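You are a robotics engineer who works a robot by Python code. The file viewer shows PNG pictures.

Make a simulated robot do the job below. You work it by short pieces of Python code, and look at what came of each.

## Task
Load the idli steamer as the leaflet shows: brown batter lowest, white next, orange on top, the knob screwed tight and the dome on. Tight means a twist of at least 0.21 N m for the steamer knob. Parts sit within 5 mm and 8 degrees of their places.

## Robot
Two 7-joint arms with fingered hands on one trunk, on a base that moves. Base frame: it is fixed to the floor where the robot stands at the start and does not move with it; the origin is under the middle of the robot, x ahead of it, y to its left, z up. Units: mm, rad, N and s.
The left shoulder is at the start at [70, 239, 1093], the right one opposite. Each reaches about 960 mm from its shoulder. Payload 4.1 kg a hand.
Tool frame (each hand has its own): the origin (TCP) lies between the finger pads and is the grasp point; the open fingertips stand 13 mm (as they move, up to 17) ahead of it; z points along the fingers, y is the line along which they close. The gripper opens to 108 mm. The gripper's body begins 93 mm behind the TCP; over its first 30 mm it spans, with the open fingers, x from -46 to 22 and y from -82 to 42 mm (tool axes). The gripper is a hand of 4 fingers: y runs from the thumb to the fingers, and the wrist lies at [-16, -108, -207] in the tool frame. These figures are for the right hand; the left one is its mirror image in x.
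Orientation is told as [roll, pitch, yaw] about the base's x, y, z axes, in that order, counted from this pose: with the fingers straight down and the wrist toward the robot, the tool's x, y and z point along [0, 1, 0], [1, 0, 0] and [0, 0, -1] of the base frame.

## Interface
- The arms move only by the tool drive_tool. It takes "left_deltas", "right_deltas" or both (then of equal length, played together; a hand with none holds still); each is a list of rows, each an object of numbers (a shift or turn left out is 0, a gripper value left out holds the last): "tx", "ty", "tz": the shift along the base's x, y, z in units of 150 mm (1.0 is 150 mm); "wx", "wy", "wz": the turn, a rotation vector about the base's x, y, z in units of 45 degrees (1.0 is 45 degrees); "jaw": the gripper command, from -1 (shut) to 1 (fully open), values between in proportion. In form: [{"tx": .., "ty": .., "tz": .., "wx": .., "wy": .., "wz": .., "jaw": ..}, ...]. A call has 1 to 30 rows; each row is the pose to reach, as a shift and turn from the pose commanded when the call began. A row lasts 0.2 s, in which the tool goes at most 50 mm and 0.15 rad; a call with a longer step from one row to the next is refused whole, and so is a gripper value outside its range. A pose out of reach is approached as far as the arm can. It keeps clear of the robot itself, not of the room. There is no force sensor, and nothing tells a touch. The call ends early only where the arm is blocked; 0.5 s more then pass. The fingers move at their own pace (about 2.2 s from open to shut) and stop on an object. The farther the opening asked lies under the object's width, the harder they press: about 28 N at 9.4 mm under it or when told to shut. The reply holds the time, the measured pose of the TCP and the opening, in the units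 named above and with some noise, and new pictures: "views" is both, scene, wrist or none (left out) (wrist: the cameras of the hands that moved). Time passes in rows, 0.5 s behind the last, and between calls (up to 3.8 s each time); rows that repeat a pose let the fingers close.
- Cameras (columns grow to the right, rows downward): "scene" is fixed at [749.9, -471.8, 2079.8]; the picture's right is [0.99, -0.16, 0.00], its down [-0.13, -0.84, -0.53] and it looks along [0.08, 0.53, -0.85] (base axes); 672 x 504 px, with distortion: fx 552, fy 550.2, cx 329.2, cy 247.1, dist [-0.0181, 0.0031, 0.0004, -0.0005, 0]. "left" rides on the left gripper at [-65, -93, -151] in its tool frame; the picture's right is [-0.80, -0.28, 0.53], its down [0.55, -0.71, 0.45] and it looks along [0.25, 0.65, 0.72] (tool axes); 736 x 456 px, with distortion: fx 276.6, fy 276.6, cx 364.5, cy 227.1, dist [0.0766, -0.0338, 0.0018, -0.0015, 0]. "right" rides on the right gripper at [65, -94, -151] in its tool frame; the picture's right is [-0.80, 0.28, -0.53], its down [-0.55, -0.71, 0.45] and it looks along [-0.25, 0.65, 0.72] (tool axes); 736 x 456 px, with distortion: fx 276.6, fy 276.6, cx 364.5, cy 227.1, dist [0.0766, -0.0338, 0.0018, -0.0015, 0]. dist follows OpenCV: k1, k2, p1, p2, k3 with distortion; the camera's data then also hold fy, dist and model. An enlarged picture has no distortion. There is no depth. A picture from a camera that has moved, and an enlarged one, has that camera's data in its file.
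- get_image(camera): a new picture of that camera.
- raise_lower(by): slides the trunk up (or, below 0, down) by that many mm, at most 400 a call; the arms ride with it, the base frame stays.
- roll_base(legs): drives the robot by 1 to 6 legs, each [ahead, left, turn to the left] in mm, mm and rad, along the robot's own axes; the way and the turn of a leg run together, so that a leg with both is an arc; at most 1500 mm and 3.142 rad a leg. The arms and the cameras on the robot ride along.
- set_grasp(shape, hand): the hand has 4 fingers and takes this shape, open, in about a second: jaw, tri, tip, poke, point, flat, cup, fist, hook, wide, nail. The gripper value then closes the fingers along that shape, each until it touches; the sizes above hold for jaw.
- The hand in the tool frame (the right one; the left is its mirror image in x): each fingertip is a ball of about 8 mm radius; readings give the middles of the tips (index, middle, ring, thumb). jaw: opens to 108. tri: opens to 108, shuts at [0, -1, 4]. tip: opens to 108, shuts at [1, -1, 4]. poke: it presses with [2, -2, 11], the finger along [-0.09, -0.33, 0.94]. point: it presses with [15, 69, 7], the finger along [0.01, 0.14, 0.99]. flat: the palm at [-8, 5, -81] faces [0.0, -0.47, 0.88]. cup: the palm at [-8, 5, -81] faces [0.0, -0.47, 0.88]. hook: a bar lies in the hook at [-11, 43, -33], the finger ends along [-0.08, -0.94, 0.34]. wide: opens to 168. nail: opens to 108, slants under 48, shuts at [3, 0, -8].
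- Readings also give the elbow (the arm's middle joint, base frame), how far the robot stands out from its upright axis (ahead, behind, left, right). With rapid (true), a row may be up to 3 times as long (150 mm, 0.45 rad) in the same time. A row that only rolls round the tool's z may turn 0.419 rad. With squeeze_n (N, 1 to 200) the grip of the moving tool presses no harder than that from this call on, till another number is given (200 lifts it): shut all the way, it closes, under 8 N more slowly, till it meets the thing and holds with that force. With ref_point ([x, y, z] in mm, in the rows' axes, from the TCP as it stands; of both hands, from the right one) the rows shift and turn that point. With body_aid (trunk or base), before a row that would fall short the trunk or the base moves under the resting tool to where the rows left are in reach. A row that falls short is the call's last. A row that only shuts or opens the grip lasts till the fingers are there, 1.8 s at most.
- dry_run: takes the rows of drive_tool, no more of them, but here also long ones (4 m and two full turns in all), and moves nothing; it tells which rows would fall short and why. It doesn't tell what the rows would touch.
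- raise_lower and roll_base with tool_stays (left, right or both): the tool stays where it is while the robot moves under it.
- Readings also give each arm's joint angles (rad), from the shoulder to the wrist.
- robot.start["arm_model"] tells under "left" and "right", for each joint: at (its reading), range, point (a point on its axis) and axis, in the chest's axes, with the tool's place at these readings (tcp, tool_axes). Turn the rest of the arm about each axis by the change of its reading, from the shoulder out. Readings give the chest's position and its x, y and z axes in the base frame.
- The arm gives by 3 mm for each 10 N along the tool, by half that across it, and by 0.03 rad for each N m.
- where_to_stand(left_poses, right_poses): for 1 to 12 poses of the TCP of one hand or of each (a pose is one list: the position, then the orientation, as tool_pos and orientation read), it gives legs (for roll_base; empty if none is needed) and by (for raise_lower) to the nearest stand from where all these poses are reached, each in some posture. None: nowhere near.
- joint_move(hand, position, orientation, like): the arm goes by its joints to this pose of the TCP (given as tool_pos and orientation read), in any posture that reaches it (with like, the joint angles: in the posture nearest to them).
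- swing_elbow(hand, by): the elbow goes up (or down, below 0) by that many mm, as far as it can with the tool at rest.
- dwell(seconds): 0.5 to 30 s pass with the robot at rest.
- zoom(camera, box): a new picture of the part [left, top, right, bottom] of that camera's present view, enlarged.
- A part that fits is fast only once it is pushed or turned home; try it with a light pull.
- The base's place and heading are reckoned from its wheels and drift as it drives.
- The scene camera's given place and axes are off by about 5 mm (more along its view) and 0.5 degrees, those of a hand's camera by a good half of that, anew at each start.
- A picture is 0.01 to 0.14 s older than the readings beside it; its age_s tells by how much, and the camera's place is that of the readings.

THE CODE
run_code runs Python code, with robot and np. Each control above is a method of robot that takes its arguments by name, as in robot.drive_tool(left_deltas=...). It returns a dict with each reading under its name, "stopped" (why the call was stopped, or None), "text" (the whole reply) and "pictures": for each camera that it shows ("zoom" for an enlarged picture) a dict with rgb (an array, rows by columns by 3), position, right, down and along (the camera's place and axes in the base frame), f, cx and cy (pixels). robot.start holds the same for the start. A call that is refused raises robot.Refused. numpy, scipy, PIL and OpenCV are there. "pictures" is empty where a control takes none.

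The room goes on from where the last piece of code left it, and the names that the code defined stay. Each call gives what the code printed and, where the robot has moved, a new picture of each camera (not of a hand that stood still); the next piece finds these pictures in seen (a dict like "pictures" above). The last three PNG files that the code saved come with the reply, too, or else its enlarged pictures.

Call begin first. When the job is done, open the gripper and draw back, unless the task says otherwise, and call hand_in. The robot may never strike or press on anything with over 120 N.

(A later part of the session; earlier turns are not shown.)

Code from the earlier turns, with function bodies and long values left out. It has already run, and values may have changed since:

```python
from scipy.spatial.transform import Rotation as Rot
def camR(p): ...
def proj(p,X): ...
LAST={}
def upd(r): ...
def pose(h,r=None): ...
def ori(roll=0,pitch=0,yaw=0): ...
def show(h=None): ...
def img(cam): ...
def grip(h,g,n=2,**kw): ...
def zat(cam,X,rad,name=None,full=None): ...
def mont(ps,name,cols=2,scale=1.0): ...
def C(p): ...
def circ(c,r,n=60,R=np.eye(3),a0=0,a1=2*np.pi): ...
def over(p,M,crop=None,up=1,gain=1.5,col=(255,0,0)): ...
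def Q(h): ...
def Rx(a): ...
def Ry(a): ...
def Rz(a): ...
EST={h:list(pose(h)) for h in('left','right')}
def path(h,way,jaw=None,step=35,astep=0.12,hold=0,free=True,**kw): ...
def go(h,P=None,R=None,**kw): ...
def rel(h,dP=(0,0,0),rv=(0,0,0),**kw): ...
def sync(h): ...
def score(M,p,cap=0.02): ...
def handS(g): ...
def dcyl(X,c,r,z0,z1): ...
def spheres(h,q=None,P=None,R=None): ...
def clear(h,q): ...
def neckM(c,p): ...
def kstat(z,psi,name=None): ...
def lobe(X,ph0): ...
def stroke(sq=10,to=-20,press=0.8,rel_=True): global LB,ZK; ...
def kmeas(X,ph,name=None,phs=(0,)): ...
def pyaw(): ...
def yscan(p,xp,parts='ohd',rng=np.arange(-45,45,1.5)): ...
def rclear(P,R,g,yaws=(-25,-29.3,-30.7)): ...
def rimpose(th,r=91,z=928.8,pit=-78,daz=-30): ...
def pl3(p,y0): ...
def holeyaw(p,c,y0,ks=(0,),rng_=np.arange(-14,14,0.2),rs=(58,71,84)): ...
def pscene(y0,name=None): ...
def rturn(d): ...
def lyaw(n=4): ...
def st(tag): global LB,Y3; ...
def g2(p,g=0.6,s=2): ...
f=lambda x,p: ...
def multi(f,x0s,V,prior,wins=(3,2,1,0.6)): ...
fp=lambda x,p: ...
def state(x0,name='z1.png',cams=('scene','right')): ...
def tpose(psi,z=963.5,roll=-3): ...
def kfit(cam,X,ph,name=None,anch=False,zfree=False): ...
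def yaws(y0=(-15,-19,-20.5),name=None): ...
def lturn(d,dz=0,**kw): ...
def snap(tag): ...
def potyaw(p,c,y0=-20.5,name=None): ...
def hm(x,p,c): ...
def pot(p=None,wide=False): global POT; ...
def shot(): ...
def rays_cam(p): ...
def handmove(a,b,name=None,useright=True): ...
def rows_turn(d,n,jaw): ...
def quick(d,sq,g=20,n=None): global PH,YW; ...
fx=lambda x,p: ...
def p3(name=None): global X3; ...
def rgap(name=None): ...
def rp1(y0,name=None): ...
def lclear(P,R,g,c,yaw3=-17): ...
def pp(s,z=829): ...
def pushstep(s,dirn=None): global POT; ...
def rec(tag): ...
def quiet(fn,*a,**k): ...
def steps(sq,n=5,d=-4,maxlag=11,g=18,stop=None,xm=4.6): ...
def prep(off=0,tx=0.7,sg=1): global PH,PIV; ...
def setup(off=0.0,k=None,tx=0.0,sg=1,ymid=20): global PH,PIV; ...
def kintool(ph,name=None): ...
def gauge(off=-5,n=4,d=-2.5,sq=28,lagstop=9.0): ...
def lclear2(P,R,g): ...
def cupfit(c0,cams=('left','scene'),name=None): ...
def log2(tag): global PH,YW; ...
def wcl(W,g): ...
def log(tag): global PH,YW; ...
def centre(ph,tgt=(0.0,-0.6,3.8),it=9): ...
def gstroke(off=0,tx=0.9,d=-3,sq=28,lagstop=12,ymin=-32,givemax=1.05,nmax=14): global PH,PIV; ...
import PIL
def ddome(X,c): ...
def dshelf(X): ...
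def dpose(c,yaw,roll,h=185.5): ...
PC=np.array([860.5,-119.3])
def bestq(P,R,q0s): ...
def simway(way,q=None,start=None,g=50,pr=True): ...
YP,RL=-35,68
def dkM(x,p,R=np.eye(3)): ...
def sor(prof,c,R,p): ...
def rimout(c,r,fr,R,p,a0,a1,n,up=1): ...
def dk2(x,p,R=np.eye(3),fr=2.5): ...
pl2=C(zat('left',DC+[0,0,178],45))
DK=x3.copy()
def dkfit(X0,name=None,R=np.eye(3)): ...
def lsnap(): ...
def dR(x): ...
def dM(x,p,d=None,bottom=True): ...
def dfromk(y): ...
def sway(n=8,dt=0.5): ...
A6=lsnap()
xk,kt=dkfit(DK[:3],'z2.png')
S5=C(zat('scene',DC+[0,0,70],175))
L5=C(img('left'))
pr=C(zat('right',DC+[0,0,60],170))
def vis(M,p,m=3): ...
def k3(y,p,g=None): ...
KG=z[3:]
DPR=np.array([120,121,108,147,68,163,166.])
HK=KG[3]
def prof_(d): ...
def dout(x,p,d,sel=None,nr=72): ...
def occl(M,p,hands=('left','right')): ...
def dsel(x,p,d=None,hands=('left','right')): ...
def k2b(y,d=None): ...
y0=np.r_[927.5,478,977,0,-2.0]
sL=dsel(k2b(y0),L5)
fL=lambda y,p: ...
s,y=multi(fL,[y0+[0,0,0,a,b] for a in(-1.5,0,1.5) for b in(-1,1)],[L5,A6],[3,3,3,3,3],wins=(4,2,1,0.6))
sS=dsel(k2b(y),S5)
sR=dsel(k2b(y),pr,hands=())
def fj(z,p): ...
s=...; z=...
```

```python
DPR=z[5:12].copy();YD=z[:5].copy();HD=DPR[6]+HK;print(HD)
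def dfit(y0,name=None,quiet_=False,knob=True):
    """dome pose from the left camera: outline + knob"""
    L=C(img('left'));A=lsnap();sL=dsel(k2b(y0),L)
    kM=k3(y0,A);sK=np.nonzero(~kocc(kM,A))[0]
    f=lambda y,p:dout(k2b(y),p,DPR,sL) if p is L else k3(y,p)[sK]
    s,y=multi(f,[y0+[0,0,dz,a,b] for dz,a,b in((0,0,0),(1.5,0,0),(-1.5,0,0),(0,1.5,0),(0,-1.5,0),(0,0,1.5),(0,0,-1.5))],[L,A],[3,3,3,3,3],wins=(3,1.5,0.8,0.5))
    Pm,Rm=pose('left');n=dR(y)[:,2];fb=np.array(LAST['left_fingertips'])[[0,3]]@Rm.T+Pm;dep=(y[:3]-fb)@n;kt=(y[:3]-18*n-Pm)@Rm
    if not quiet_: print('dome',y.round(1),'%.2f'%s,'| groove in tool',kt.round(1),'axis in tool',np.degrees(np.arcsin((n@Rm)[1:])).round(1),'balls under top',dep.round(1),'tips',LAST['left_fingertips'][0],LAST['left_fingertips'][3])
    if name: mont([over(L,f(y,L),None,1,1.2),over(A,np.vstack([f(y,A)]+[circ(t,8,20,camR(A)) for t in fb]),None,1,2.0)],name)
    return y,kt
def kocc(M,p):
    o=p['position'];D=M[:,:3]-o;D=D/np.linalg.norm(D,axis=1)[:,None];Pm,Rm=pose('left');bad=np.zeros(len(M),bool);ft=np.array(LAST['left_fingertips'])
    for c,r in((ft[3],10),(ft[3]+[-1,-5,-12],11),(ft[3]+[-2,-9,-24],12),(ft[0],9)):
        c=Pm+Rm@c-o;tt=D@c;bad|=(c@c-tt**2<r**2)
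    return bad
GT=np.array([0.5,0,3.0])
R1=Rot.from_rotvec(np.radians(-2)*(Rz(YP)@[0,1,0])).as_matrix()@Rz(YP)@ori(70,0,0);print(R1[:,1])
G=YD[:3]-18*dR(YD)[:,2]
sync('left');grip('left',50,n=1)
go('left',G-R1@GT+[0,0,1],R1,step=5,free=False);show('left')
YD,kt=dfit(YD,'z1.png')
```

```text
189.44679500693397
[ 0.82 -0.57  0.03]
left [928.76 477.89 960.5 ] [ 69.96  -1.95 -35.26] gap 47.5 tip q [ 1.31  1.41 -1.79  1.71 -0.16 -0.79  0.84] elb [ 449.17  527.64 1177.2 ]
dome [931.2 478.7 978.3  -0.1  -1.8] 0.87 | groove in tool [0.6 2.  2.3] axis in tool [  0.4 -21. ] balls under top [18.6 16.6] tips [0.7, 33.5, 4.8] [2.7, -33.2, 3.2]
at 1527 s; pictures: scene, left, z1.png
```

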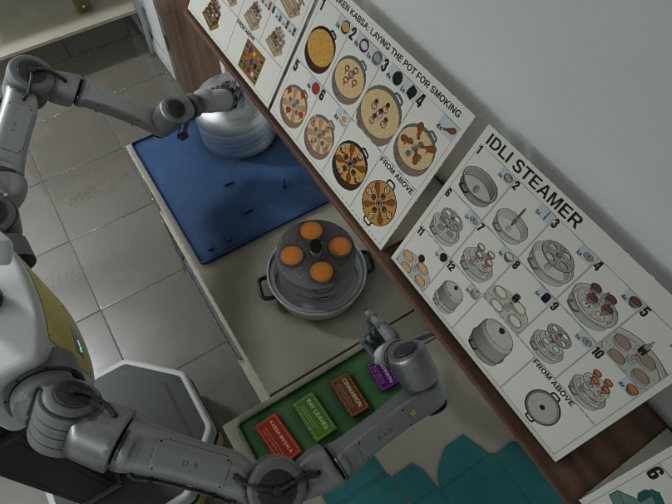

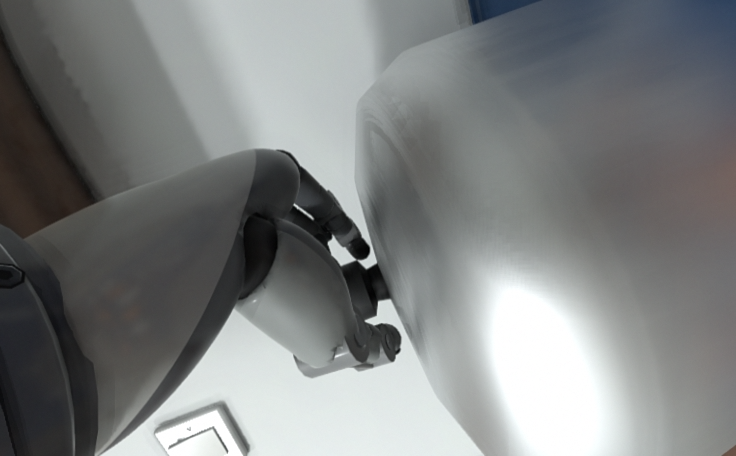

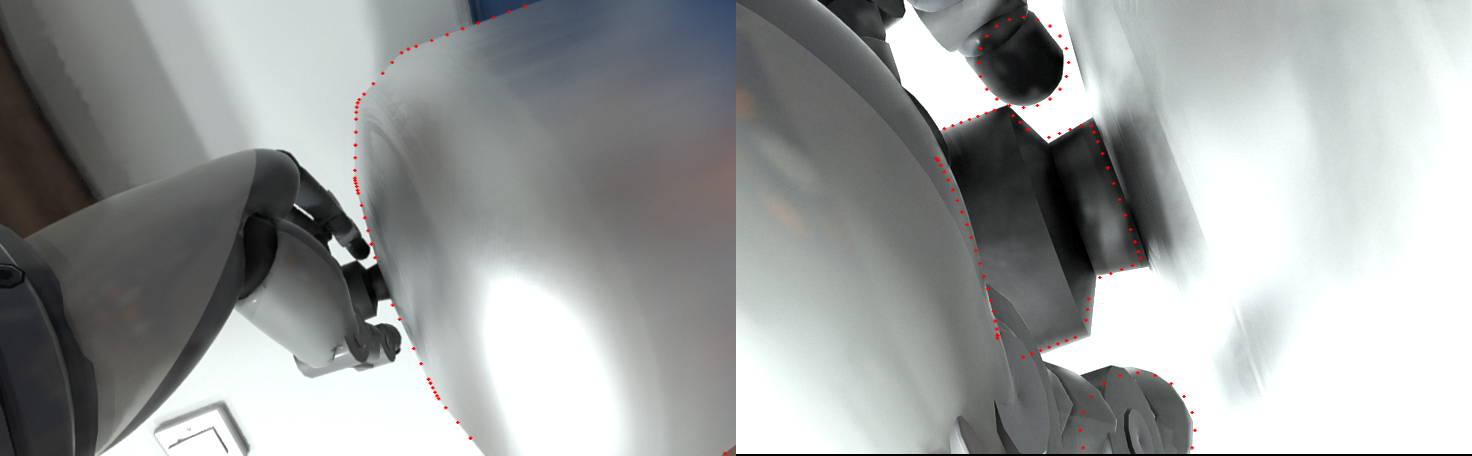

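```python
_kocc=kocc
def kocc(M,p):
    a=proj(p,M[:,:3]);return _kocc(M,p)|(a[:,0]<np.interp(a[:,1],[0,30,140,210,285,335,454],[100,125,215,245,265,305,330]))
rel('left',EST['left'][1]@[0,1.2,0],free=False)
grip('left',14,n=1,squeeze_n=6);YD,kt=dfit(YD)
grip('left',14,n=2,squeeze_n=12);YD,kt=dfit(YD,'z1.png');show('left')
```

```text
dome [931.6 475.8 979.6   1.1  -2.1] 0.85 | groove in tool [1.6 3.5 0.8] axis in tool [  1.  -22.3] balls under top [20.6 19.4] tips [-0.1, 17.7, 4.0] [1.2, -21.9, 2.3]
dome [931.4 475.2 979.7   1.4   0.6] 0.86 | groove in tool [ 1.1  3.1 -0.4] axis in tool [  3.3 -21. ] balls under top [20.4 20.7] tips [-0.7, 16.4, 3.8] [0.7, -20.4, 2.5]
left [928.75 477.36 960.5 ] [ 69.79  -2.01 -35.32] gap 23.5 tip q [ 1.31  1.41 -1.79  1.72 -0.16 -0.79  0.84] elb [ 448.15  528.29 1177.2 ]
at 1530 s; pictures: scene, left, z1.png
```

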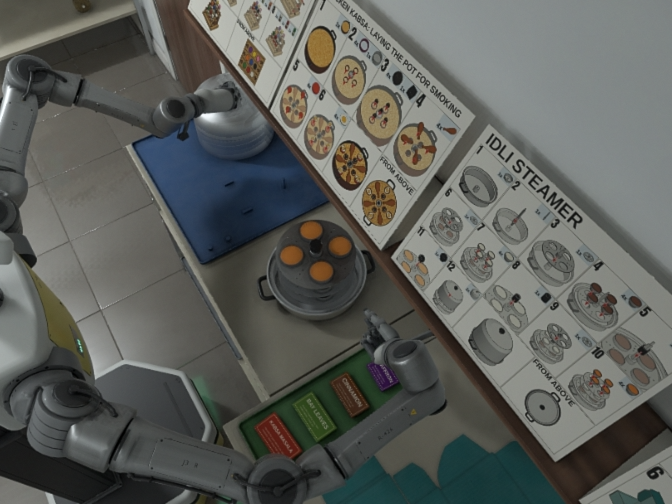

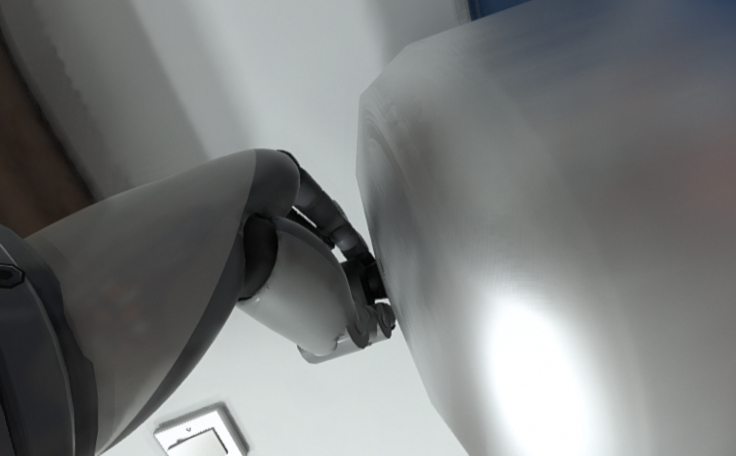

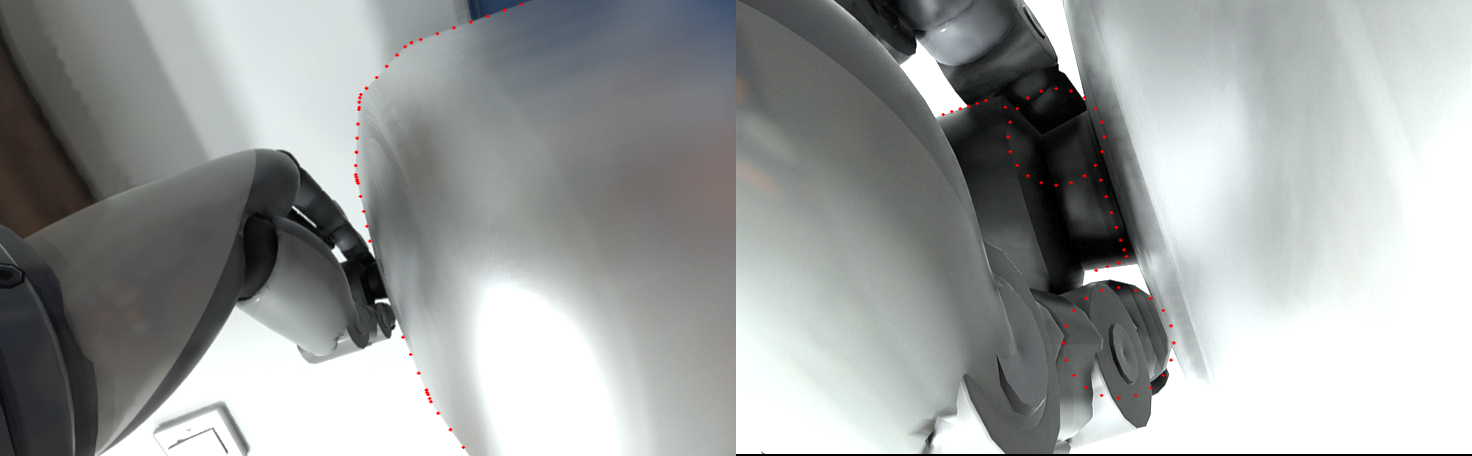

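```python
def follow(P0R0):
    global YD
    (Pa,Ra),(Pb,Rb)=P0R0,pose('left');YD=np.r_[Pb+Rb@Ra.T@(YD[:3]-Pa),YD[3:]]
A7=lsnap();h0=pose('left')
path('left',[(EST['left'][0]+[0,0,6],None),(EST['left'][0]+[-8,0,11],None),(EST['left'][0]+[-25,-3,14],None)],step=4,free=False);follow(h0);show('left')
YD,kt=dfit(YD)
for i in range(3):
    upd(robot.dwell(seconds=0.7));YD,kt=dfit(YD,'z1.png')
A8=lsnap();mont([np.asarray(g2(A7,0.6,1)),np.asarray(g2(A8,0.6,1))],'z2.png')
```

```text
left [905.11 473.37 975.3 ] [ 69.79  -2.01 -35.32] gap 20.6 tip q [ 1.32  1.47 -1.79  1.81 -0.15 -0.83  0.82] elb [ 427.52  535.74 1188.9 ]
dome [908.4 473.1 993.2   0.1   3.8] 0.89 | groove in tool [0.3 1.8 1. ] axis in tool [  5.1 -18. ] balls under top [18.6 19.5] tips [-0.6, 15.9, 4.2] [1.3, -19.8, 2.8]
dome [911.  474.  992.8  -0.5   5.1] 0.96 | groove in tool [0.4 3.2 2.7] axis in tool [  5.8 -16.6] balls under top [18.1 19.8] tips [-0.6, 15.9, 4.2] [0.7, -19.0, 2.3]
dome [910.5 474.  992.8  -0.7   4.9] 0.95 | groove in tool [0.3 2.9 2.4] axis in tool [  5.6 -16.5] balls under top [18.4 20.4] tips [-0.8, 14.8, 4.0] [-0.3, -18.1, 1.4]
dome [908.  474.4 993.4  -1.4   3.6] 0.94 | groove in tool [0.5 1.2 1.2] axis in tool [  4.1 -16.8] balls under top [19.1 20.6] tips [-0.8, 14.8, 4.0] [-0.2, -17.4, 3.3]
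at 1535 s; pictures: scene, left, z1.png, z2.png
```

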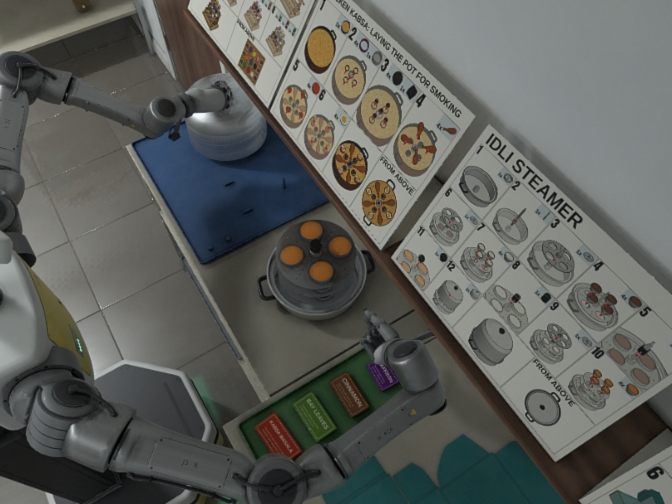

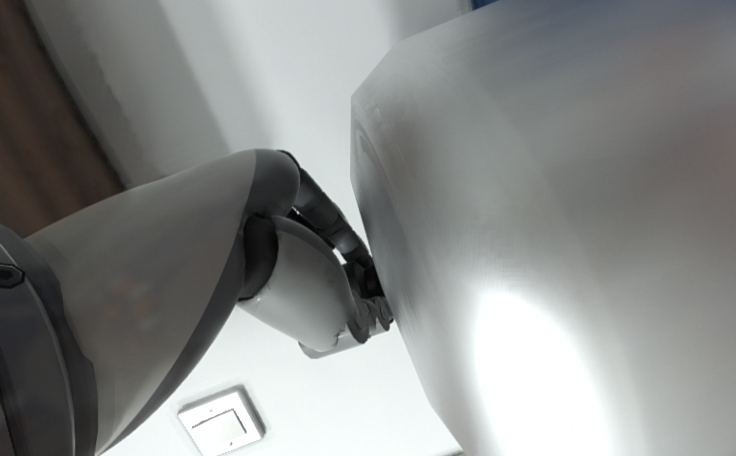

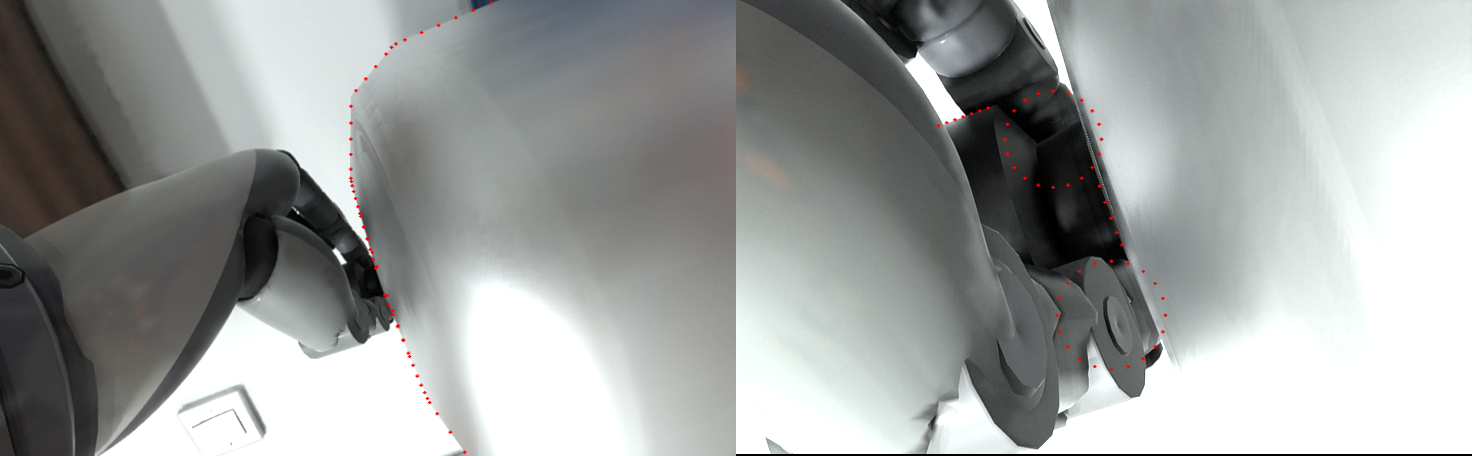

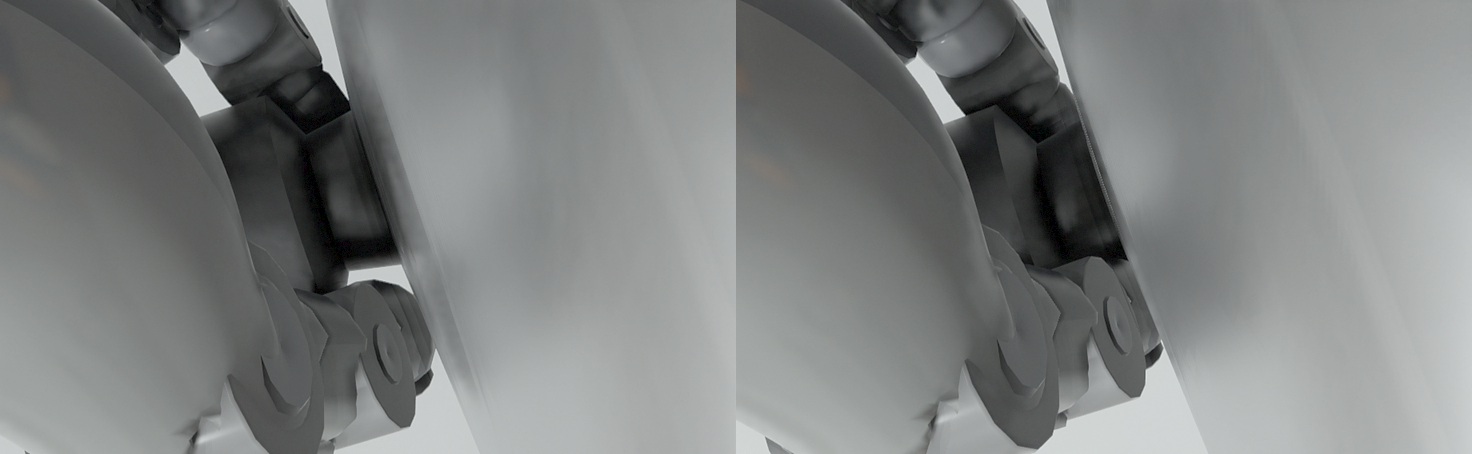

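```python
for i in range(4):
    upd(robot.dwell(seconds=2.0));YD,kt=dfit(YD,'z1.png');print('   gap',LAST['left_finger_gap'])
A9=lsnap();mont([np.asarray(g2(A8,0.6,1)),np.asarray(g2(A9,0.6,1))],'z2.png')
```

```text
dome [907.7 474.1 993.4  -1.1   4.7] 0.98 | groove in tool [0.3 0.7 0.6] axis in tool [  5.1 -16.3] balls under top [20.  20.9] tips [-2.2, 13.8, 3.4] [-0.2, -17.4, 3.3]
   gap 18.4
dome [907.5 474.  993.3  -1.1   4.6] 0.94 | groove in tool [0.2 0.7 0.5] axis in tool [  5.1 -16.4] balls under top [20.  20.8] tips [-2.2, 13.8, 3.4] [-0.2, -17.4, 3.3]
   gap 18.4
dome [907.6 474.  993.3  -1.1   4.7] 0.94 | groove in tool [0.2 0.7 0.6] axis in tool [  5.2 -16.3] balls under top [19.9 20.8] tips [-2.2, 13.8, 3.4] [-0.2, -17.4, 3.3]
   gap 18.4
dome [907.5 474.  993.3  -1.1   4.7] 0.94 | groove in tool [0.2 0.7 0.5] axis in tool [  5.2 -16.3] balls under top [19.9 20.8] tips [-2.2, 13.8, 3.4] [-0.2, -17.4, 3.3]
   gap 18.4
at 1543 s; pictures: scene, z1.png, z2.png
```

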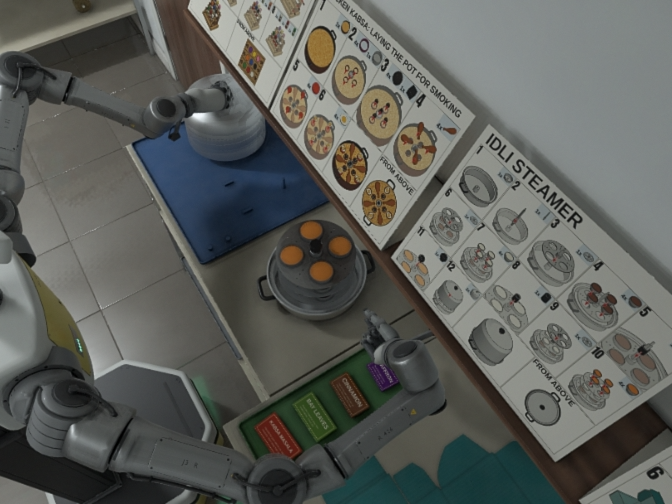

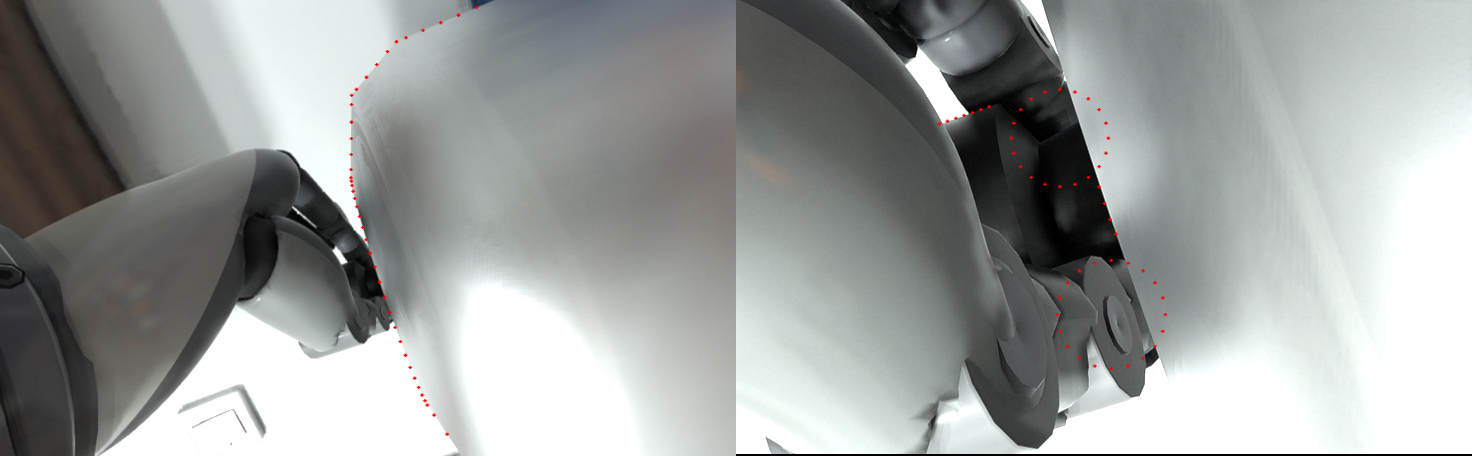

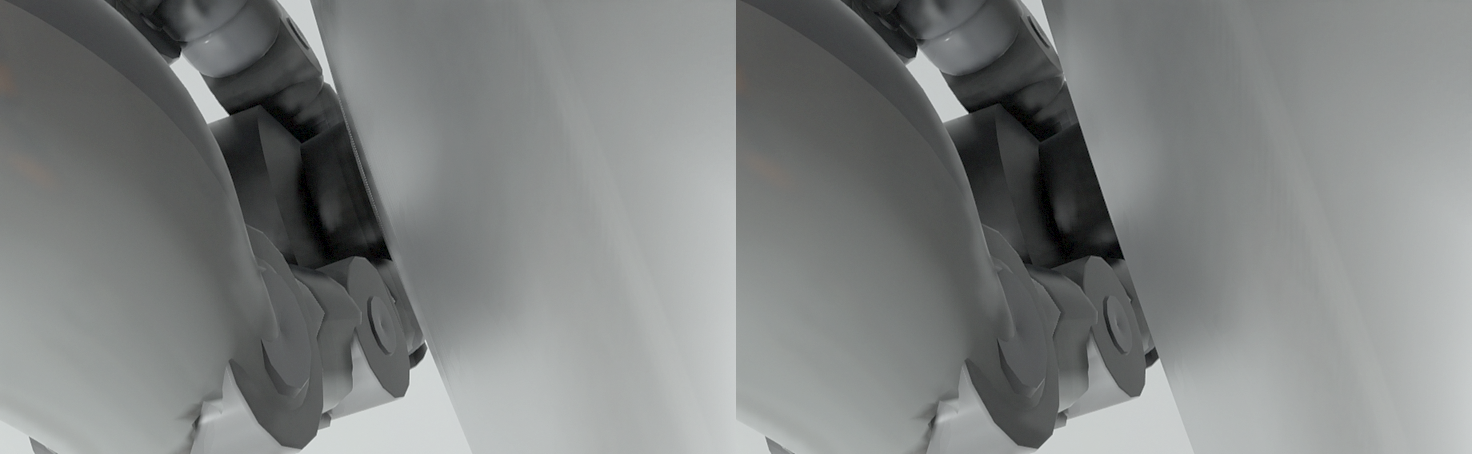

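```python
def dall(name=None,cams=('scene','right'),rad=170,selR=None):
    global YD
    YD,kt=dfit(YD);xb=k2b(YD);out={};ims=[]
    for cam in cams:
        p=C(zat(cam,xb[:3]+[0,0,75],rad));sel=dsel(xb,p)
        if cam=='right':
            Mx=dout(xb,p,DPR,sel);sel=sel[~stackocc(Mx,p)]
        if len(sel)<15: continue
        f=lambda y,p:dout(k2b(y),p,DPR,sel)
        s,y=multi(f,[YD+[0,0,0,a,b] for a,b in((0,0),(1,0),(-1,0),(0,1),(0,-1))],[p],[1,1,0.3,3,3],wins=(3,1.5,0.8));out[cam]=y
        print('  ',cam,'%.2f'%s,y.round(1),'bottom',k2b(y)[:3].round(1));ims.append(over(p,f(y,p),None,1,1.5))
    if name: mont(ims,name)
    return out
def stackocc(M,p):
    o=p['position'];bad=np.zeros(len(M),bool)
    for t in np.linspace(0.02,0.97,60):
        X=o+(M[:,:3]-o)*t;bad|=(dcyl(X,np.r_[PC,0],101,840,946)<=0.01)|(dcyl(X,np.r_[PC,0],20,940,975)<=0.01)
    return bad
def level(t,frac=1.0):
    global YD
    Rc=Rot.from_rotvec(-np.radians([t[0],t[1],0])*frac).as_matrix();h0=pose('left');g=EST['left'][0]
    go('left',g,Rc@EST['left'][1],astep=0.02,free=False);follow(h0);YD[3:]-=np.array(t)*frac
o=dall()
level(YD[3:].copy());upd(robot.dwell(seconds=1));show('left')
o=dall('z1.png')
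```

```text
dome [907.5 474.  993.3  -1.1   4.7] 0.94 | groove in tool [0.2 0.7 0.5] axis in tool [  5.1 -16.4] balls under top [19.9 20.8] tips [-2.2, 13.8, 3.4] [-0.2, -17.4, 3.3]
   scene 0.96 [907.4 473.8 993.3  -0.4   4. ] bottom [894.1 472.3 804.4]
   right 0.96 [906.7 474.  993.3  -1.4   4.1] bottom [893.2 469.5 804.4]
left [905.7  473.99 974.6 ] [ 73.57  -5.56 -35.55] gap 18.4 tip q [ 1.26  1.45 -1.76  1.8  -0.29 -0.88  0.92] elb [ 428.33  537.14 1177.7 ]
dome [903.6 472.9 995.    0.2  -0.6] 0.85 | groove in tool [ 1.8 -0.7 -2.6] axis in tool [  5.2 -16.9] balls under top [22.3 23.2] tips [-2.2, 13.8, 3.4] [-0.2, -17.4, 3.3]
   scene 1.00 [905.5 473.8 992.6  -0.1  -0.1] bottom [905.7 473.4 803.2]
   right 0.97 [904.7 472.8 992.5  -0.4  -0.1] bottom [905.1 471.3 803. ]
at 1545 s; pictures: scene, left, z1.png
```

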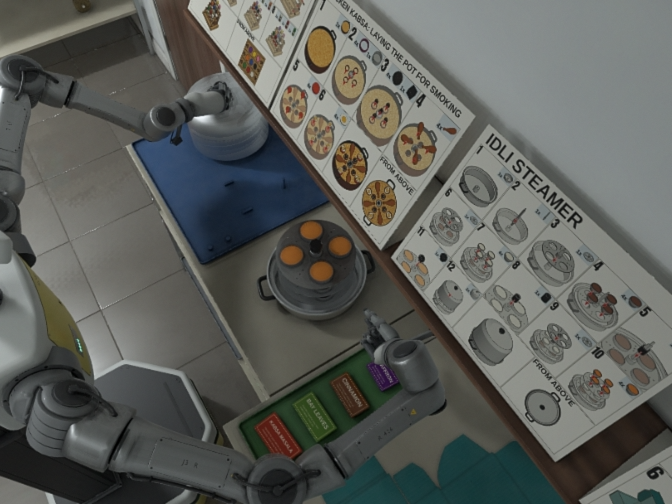

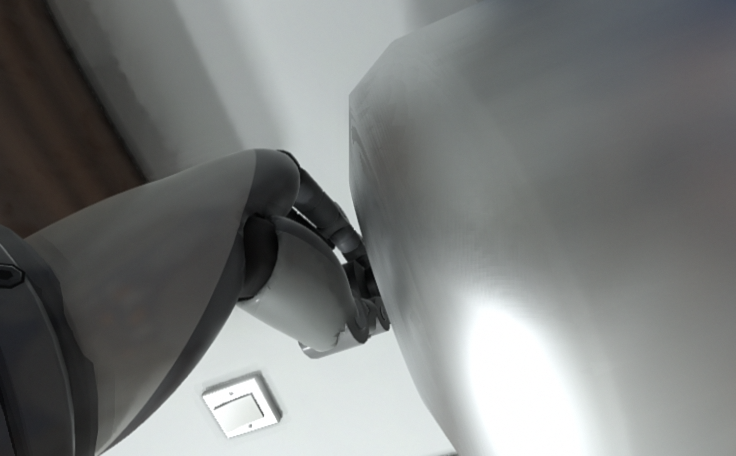

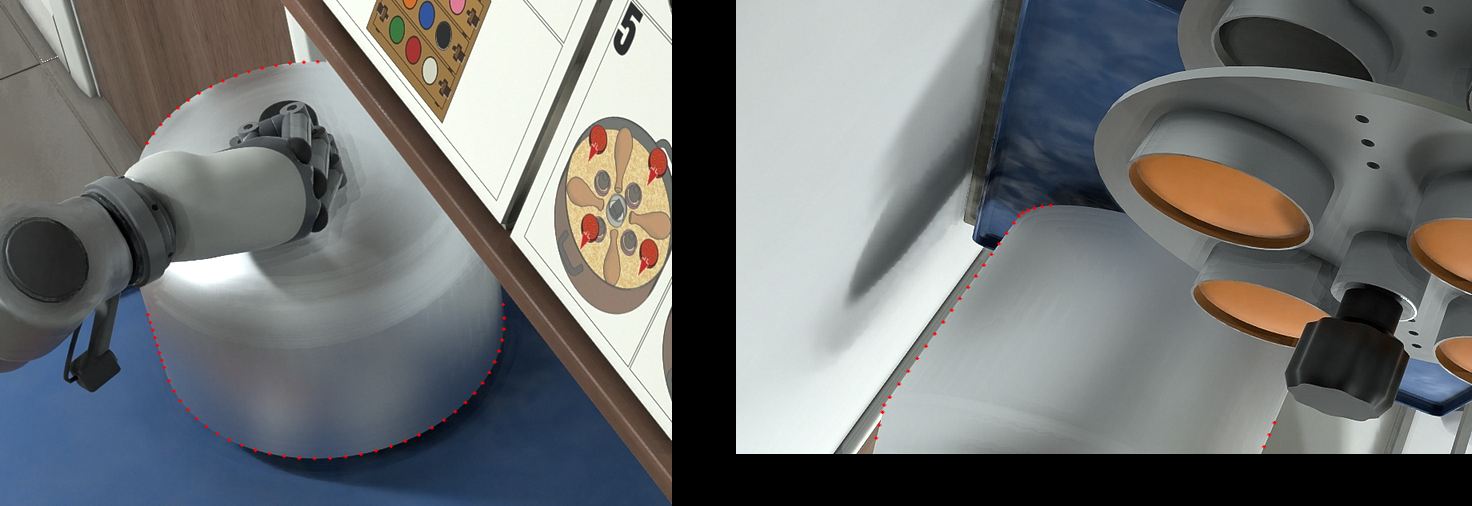

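```python
CB=np.array([905.5,473.,803.5]);DOFF=pose('left')[0]-CB;RD=EST['left'][1].copy();print(DOFF,EST['left'][0]-pose('left')[0])
def cpose(c,dl): return np.array(c,float)+Rz(dl)@DOFF,Rz(dl)@RD
WC=[([900,470,850],0),([855,330,870],-25),([820,170,900],-50),([810,150,995],-55),([795,-110,995],-50),([805,-119,962],-50),([850,-119,962],-50),([*PC,900],-50),([*PC,835],-50)]
q=simway([cpose(*w) for w in WC],g=18)
# dome against shelf / stack / pot
def dchk(W,c0):
    for c,_ in W:
        o=[]
        for s in np.linspace(0,1,25):
            ci=c0+(np.array(c)-c0)*s;rim=circ(ci,119.5,120)[:,:3];top=np.vstack([circ(ci+[0,0,z_],r_,40)[:,:3] for r_,z_ in((120.4,118),(108,143),(71,158),(18.5,189.5))])
            o.append([dshelf(top).min(),dcyl(rim,np.r_[PC,0],17,900,973).min(),min(dcyl(rim,np.r_[PC,0],99,800,931).min(),dcyl(rim,np.r_[PC,0],89,800,945).min()),dcyl(rim,np.r_[PC,0],165,780,847).min()])
        print(c,'shelf/knob/plates/pot',np.min(o,0).round());c0=np.array(c,float)
dchk(WC,CB)
PIL.Image.fromarray(seen['scene']['rgb']).resize((168,126)).save('z1.png')
```

```text
[  0.2    0.99 171.1 ] [-0.72 -0.94  0.62]
[ 900.  471. 1021.] arm [100. 131. 144. 546.] hand shelf/dome/stack [108.  19. 375.] e 0.000 q [ 1.34  1.5  -1.76  1.85 -0.18 -0.87  0.82] elb [ 421.  538. 1199.]
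[ 856.  331. 1041.] arm [100. 144. 187. 548.] hand shelf/dome/stack [104.  65. 297.] e 0.000 q [ 1.34  1.58 -1.71  2.08 -0.43 -0.64  0.86] elb [ 394.  547. 1210.]
[ 821.  170. 1071.] arm [101. 206. 208. 457.] hand shelf/dome/stack [108. 112. 202.] e 0.000 q [ 1.38  1.49 -1.61  2.17 -0.54 -0.4   0.88] elb [ 427.  533. 1209.]
[ 811.  150. 1166.] arm [ 49. 237. 246. 460.] hand shelf/dome/stack [ 54. 238. 202.] e 0.000 q [ 1.69  1.55 -1.71  2.19 -0.29 -0.24  0.78] elb [ 408.  527. 1263.]
[ 796. -110. 1166.] arm [ 51. 248. 329. 276.] hand shelf/dome/stack [ 54. 311. 190.] e 0.000 q [ 2.01  0.83 -1.83  2.19  0.13 -0.97  0.78] elb [ 574.  309. 1336.]
[ 806. -119. 1133.] arm [ 63. 251. 296. 246.] hand shelf/dome/stack [ 66. 496. 155.] e 0.000 q [ 1.95  0.78 -1.85  2.15  0.06 -1.    0.81] elb [ 591.  297. 1312.]
[ 851. -119. 1133.] arm [ 37. 206. 296. 234.] hand shelf/dome/stack [ 46. 477. 150.] e 0.000 q [ 1.92  0.77 -1.84  2.01  0.04 -0.88  0.79] elb [ 596.  297. 1301.]
[ 861. -119. 1071.] arm [ 41. 196. 234. 198.] hand shelf/dome/stack [ 46. 446.  88.] e 0.000 q [ 1.79  0.71 -1.86  1.96 -0.1  -0.91  0.83] elb [ 616.  292. 1253.]
[ 861. -119. 1006.] arm [ 90. 196. 169. 164.] hand shelf/dome/stack [ 90. 420.  23.] e 0.000 q [ 1.67  0.66 -1.89  1.91 -0.23 -0.95  0.86] elb [ 628.  287. 1203.]
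[900, 470, 850] shelf/knob/plates/pot [164. 457. 372. 306.]
[855, 330, 870] shelf/knob/plates/pot [144. 314. 231. 166.]
[820, 170, 900] shelf/knob/plates/pot [117. 156.  74.  54.]
[810, 150, 995] shelf/knob/plates/pot [ 42. 139.  66.  54.]
[795, -110, 995] shelf/knob/plates/pot [ 42.  22.  50. 148.]
[805, -119, 962] shelf/knob/plates/pot [ 50.  41.  17. 115.]
[850, -119, 962] shelf/knob/plates/pot [ 52.  47.  17. 115.]
[np.float64(860.5), np.float64(-119.3), 900] shelf/knob/plates/pot [52. 92. 15. 53.]
[np.float64(860.5), np.float64(-119.3), 835] shelf/knob/plates/pot [114. 102.  20.   0.]
at 1545 s; pictures: z1.png
```

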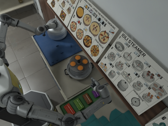

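```python
def smooth(P,R,vmax=18,amax=0.04,free=True):
    Pa,Ra=EST['left'];rv=Rot.from_matrix(R@Ra.T).as_rotvec();n=int(min(30,max(4,np.ceil(1.5*np.linalg.norm(P-Pa)/vmax),np.ceil(1.5*np.linalg.norm(rv)/amax))))
    t=np.linspace(0,1,n+1)[1:];s=3*t**2-2*t**3;h0=pose('left')
    r=path('left',[(Pa+(P-Pa)*k,Rot.from_rotvec(rv*k).as_matrix()@Ra) for k in s],step=49,astep=0.14,free=free);follow(h0);return r
for w in (([900,470,850],0),([855,330,870],-22)):
    r=smooth(*cpose(*w));show('left');YD,kt=dfit(YD)
    if r['stopped']: break
o=dall('z1.png')
```

```text
left [ 900.64  472.56 1019.5 ] [ 73.57  -5.56 -35.66] gap 18.6 tip q [ 1.37  1.51 -1.79  1.87 -0.19 -0.87  0.83] elb [ 414.64  538.93 1199.  ]
dome [ 901.1  472.3 1038.7   -0.4    0.4] 0.77 | groove in tool [ 1.1  0.6 -0.4] axis in tool [  5.7 -15.8] balls under top [20.9 22. ] tips [-2.2, 13.8, 3.4] [-0.2, -17.4, 3.3]
left [ 854.13  330.22 1041.8 ] [ 73.57  -5.04 -57.32] gap 17.8 tip q [ 1.36  1.57 -1.72  2.13 -0.35 -0.74  0.8 ] elb [ 397.6   548.44 1208.7 ]
dome [ 855.   331.  1061.    -1.7    0. ] 0.78 | groove in tool [1.4 0.4 0.5] axis in tool [  3.6 -15.5] balls under top [20.4 20.7] tips [-1.1, 14.4, 3.9] [0.2, -15.9, 2.4]
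dome [ 854.9  331.  1061.1   -1.7   -0.1] 0.81 | groove in tool [1.4 0.3 0.4] axis in tool [  3.6 -15.5] balls under top [20.5 20.7] tips [-1.1, 14.4, 3.9] [0.2, -15.9, 2.4]
   scene 0.95 [ 854.4  330.6 1060.7   -1.5   -0.3] bottom [855.4 325.7 871.3]
   right 0.95 [ 856.4  325.2 1062.5   -1.     0.2] bottom [855.5 321.8 873.1]
at 1551 s; pictures: scene, left, z1.png
```

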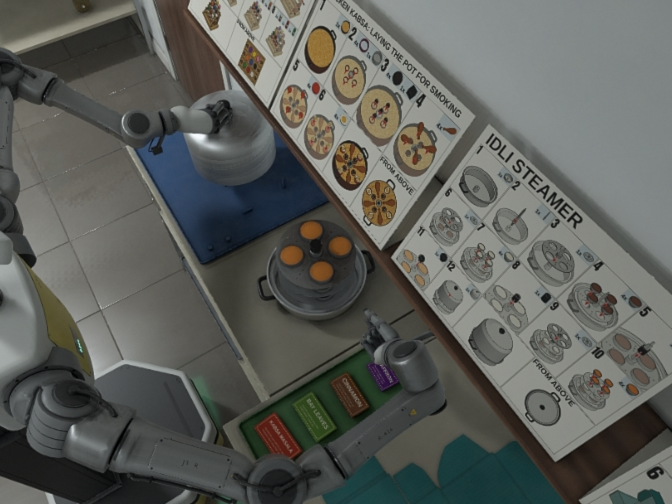

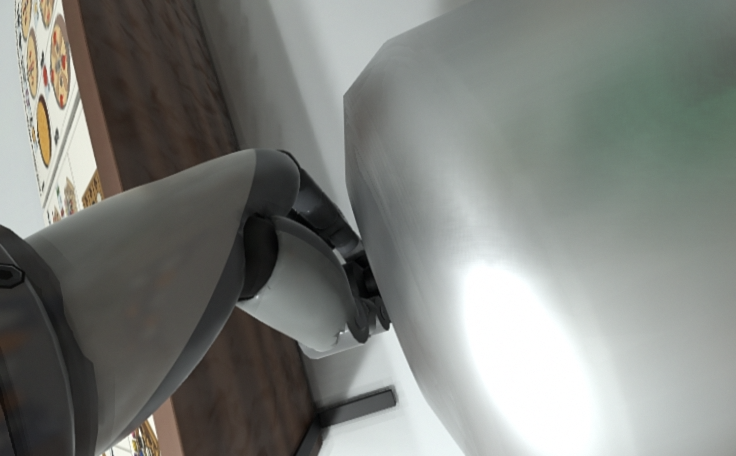

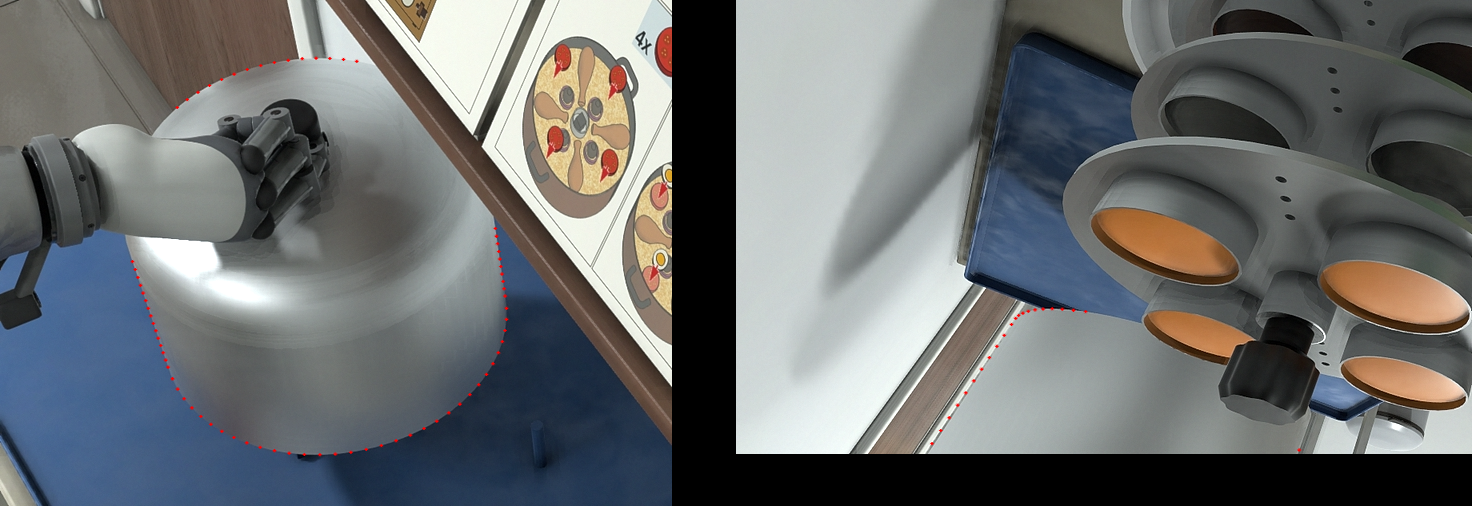

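```python
for w in (([820,175,900],-45),([808,155,995],-45)):
    q=simway([cpose(*w)],g=18)
    r=smooth(*cpose(*w),vmax=15);show('left');print(clear('left',Q('left')));YD,kt=dfit(YD)
    if r['stopped']: break
o=dall('z1.png',cams=('scene',))
```

```text
[ 821.  176. 1071.] arm [ 99. 207. 208. 458.] hand shelf/dome/stack [107. 113. 204.] e 0.000 q [ 1.43  1.48 -1.67  2.23 -0.4  -0.54  0.77] elb [ 433.  529. 1213.]
left [ 822.38  175.85 1070.6 ] [ 73.57  -5.21 -80.35] gap 16.8 tip q [ 1.43  1.48 -1.67  2.23 -0.41 -0.55  0.77] elb [ 429.61  530.95 1213.  ]
[100. 238. 235. 459.]
dome [ 822.   176.7 1090.5   -1.9    0. ] 0.90 | groove in tool [ 1.7 -0.2 -0.8] axis in tool [  3.4 -16.1] balls under top [21.2 21.4] tips [-1.1, 14.4, 3.9] [0.1, -17.2, 2.0]
[ 809.  156. 1166.] arm [ 51. 237. 246. 461.] hand shelf/dome/stack [ 54. 235. 204.] e 0.000 q [ 1.75  1.52 -1.76  2.32 -0.03 -0.55  0.59] elb [ 419.  519. 1270.]
left [ 810.03  155.45 1167.  ] [ 73.57  -5.21 -80.35] gap 16.7 tip q [ 1.76  1.52 -1.76  2.33 -0.02 -0.56  0.58] elb [ 416.33  516.81 1270.4 ]
[ 51. 250. 331. 483.]
dome [ 810.7  155.8 1186.    -1.1    1. ] 0.78 | groove in tool [1.1 0.2 0. ] axis in tool [  4.3 -15.3] balls under top [20.  20.8] tips [-1.1, 14.4, 3.9] [0.1, -17.2, 2.0]
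dome [ 810.5  155.8 1186.1   -1.2    0.9] 0.76 | groove in tool [ 1.2  0.1 -0.1] axis in tool [  4.2 -15.3] balls under top [20.2 20.8] tips [-1.1, 14.4, 3.9] [0.1, -17.2, 2.0]
   scene 0.96 [ 810.   155.3 1186.1   -1.4    0.6] bottom [808.1 150.7 996.7]
at 1557 s; pictures: scene, left, z1.png
```

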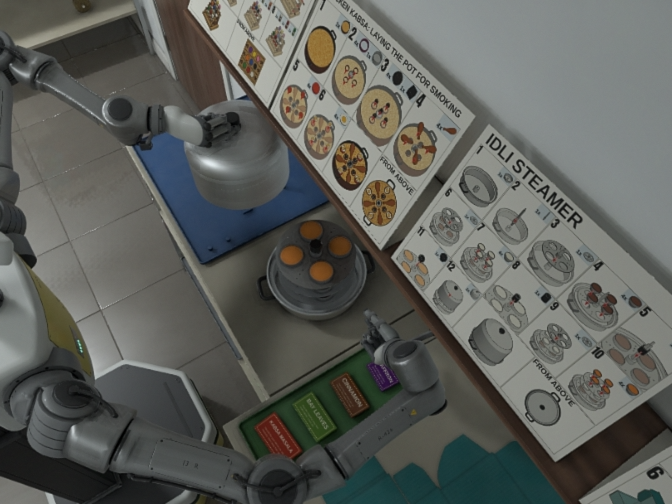

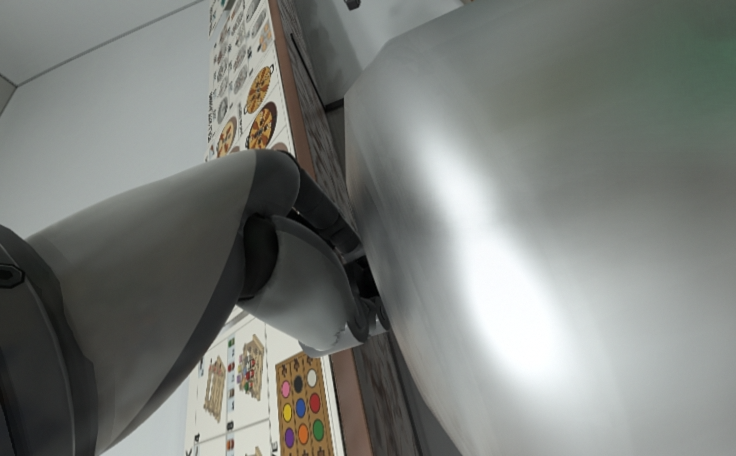

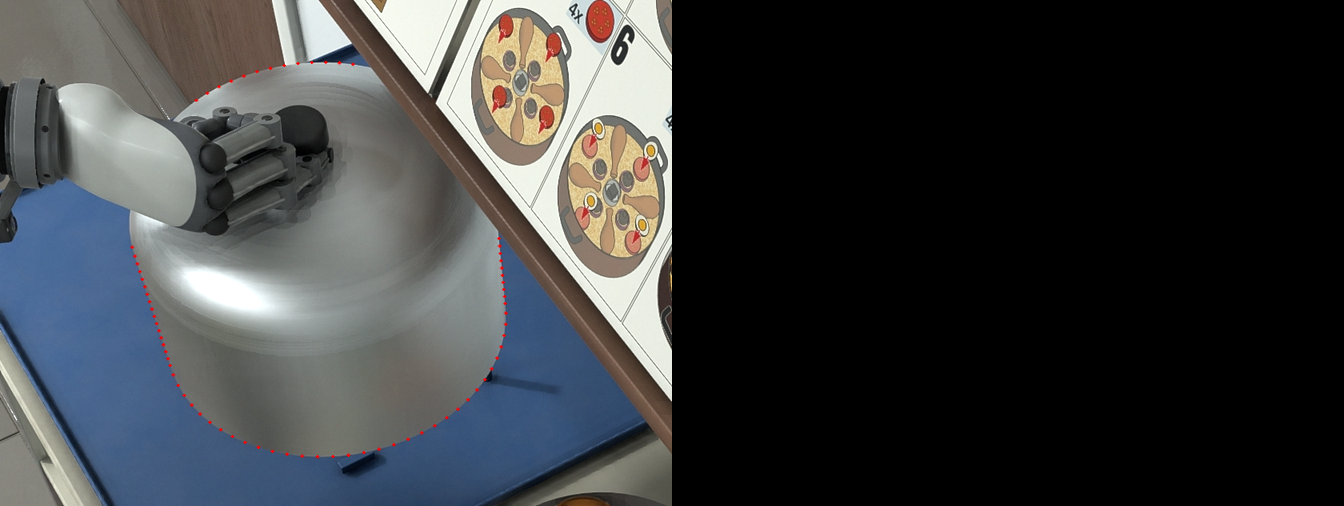

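```python
level([-1.3,0.7]);RD=Rz(45)@EST['left'][1];DOFF=np.array([-0.3,0.3,170.5])
w=([797,-112,995],-48);q=simway([cpose(*w)],g=18)
r=smooth(*cpose(*w),vmax=14);show('left');print(clear('left',Q('left')))
o=dall('z1.png',cams=('scene',))
```

```text
[ 797. -112. 1166.] arm [ 51. 249. 328. 273.] hand shelf/dome/stack [ 53. 316. 189.] e 0.000 q [ 1.97  0.81 -1.76  2.19  0.18 -1.05  0.69] elb [ 584.  305. 1319.]
left [ 795.59 -113.27 1163.3 ] [ 74.83  -4.13 -82.93] gap 16.6 tip q [ 1.97  0.8  -1.75  2.21  0.19 -1.08  0.68] elb [ 582.96  304.09 1319.  ]
[ 64. 263. 327. 272.]
dome [ 795.8 -112.6 1183.4    0.     1. ] 0.69 | groove in tool [ 2.  -0.6 -0.6] axis in tool [  4.3 -14.2] balls under top [21.  21.8] tips [-1.1, 14.4, 3.9] [0.1, -17.2, 2.0]
   scene 0.94 [ 794.1 -112.5 1183.     0.3    0.3] bottom [ 793.1 -111.4  993.6]
at 1565 s; pictures: scene, left, z1.png
```

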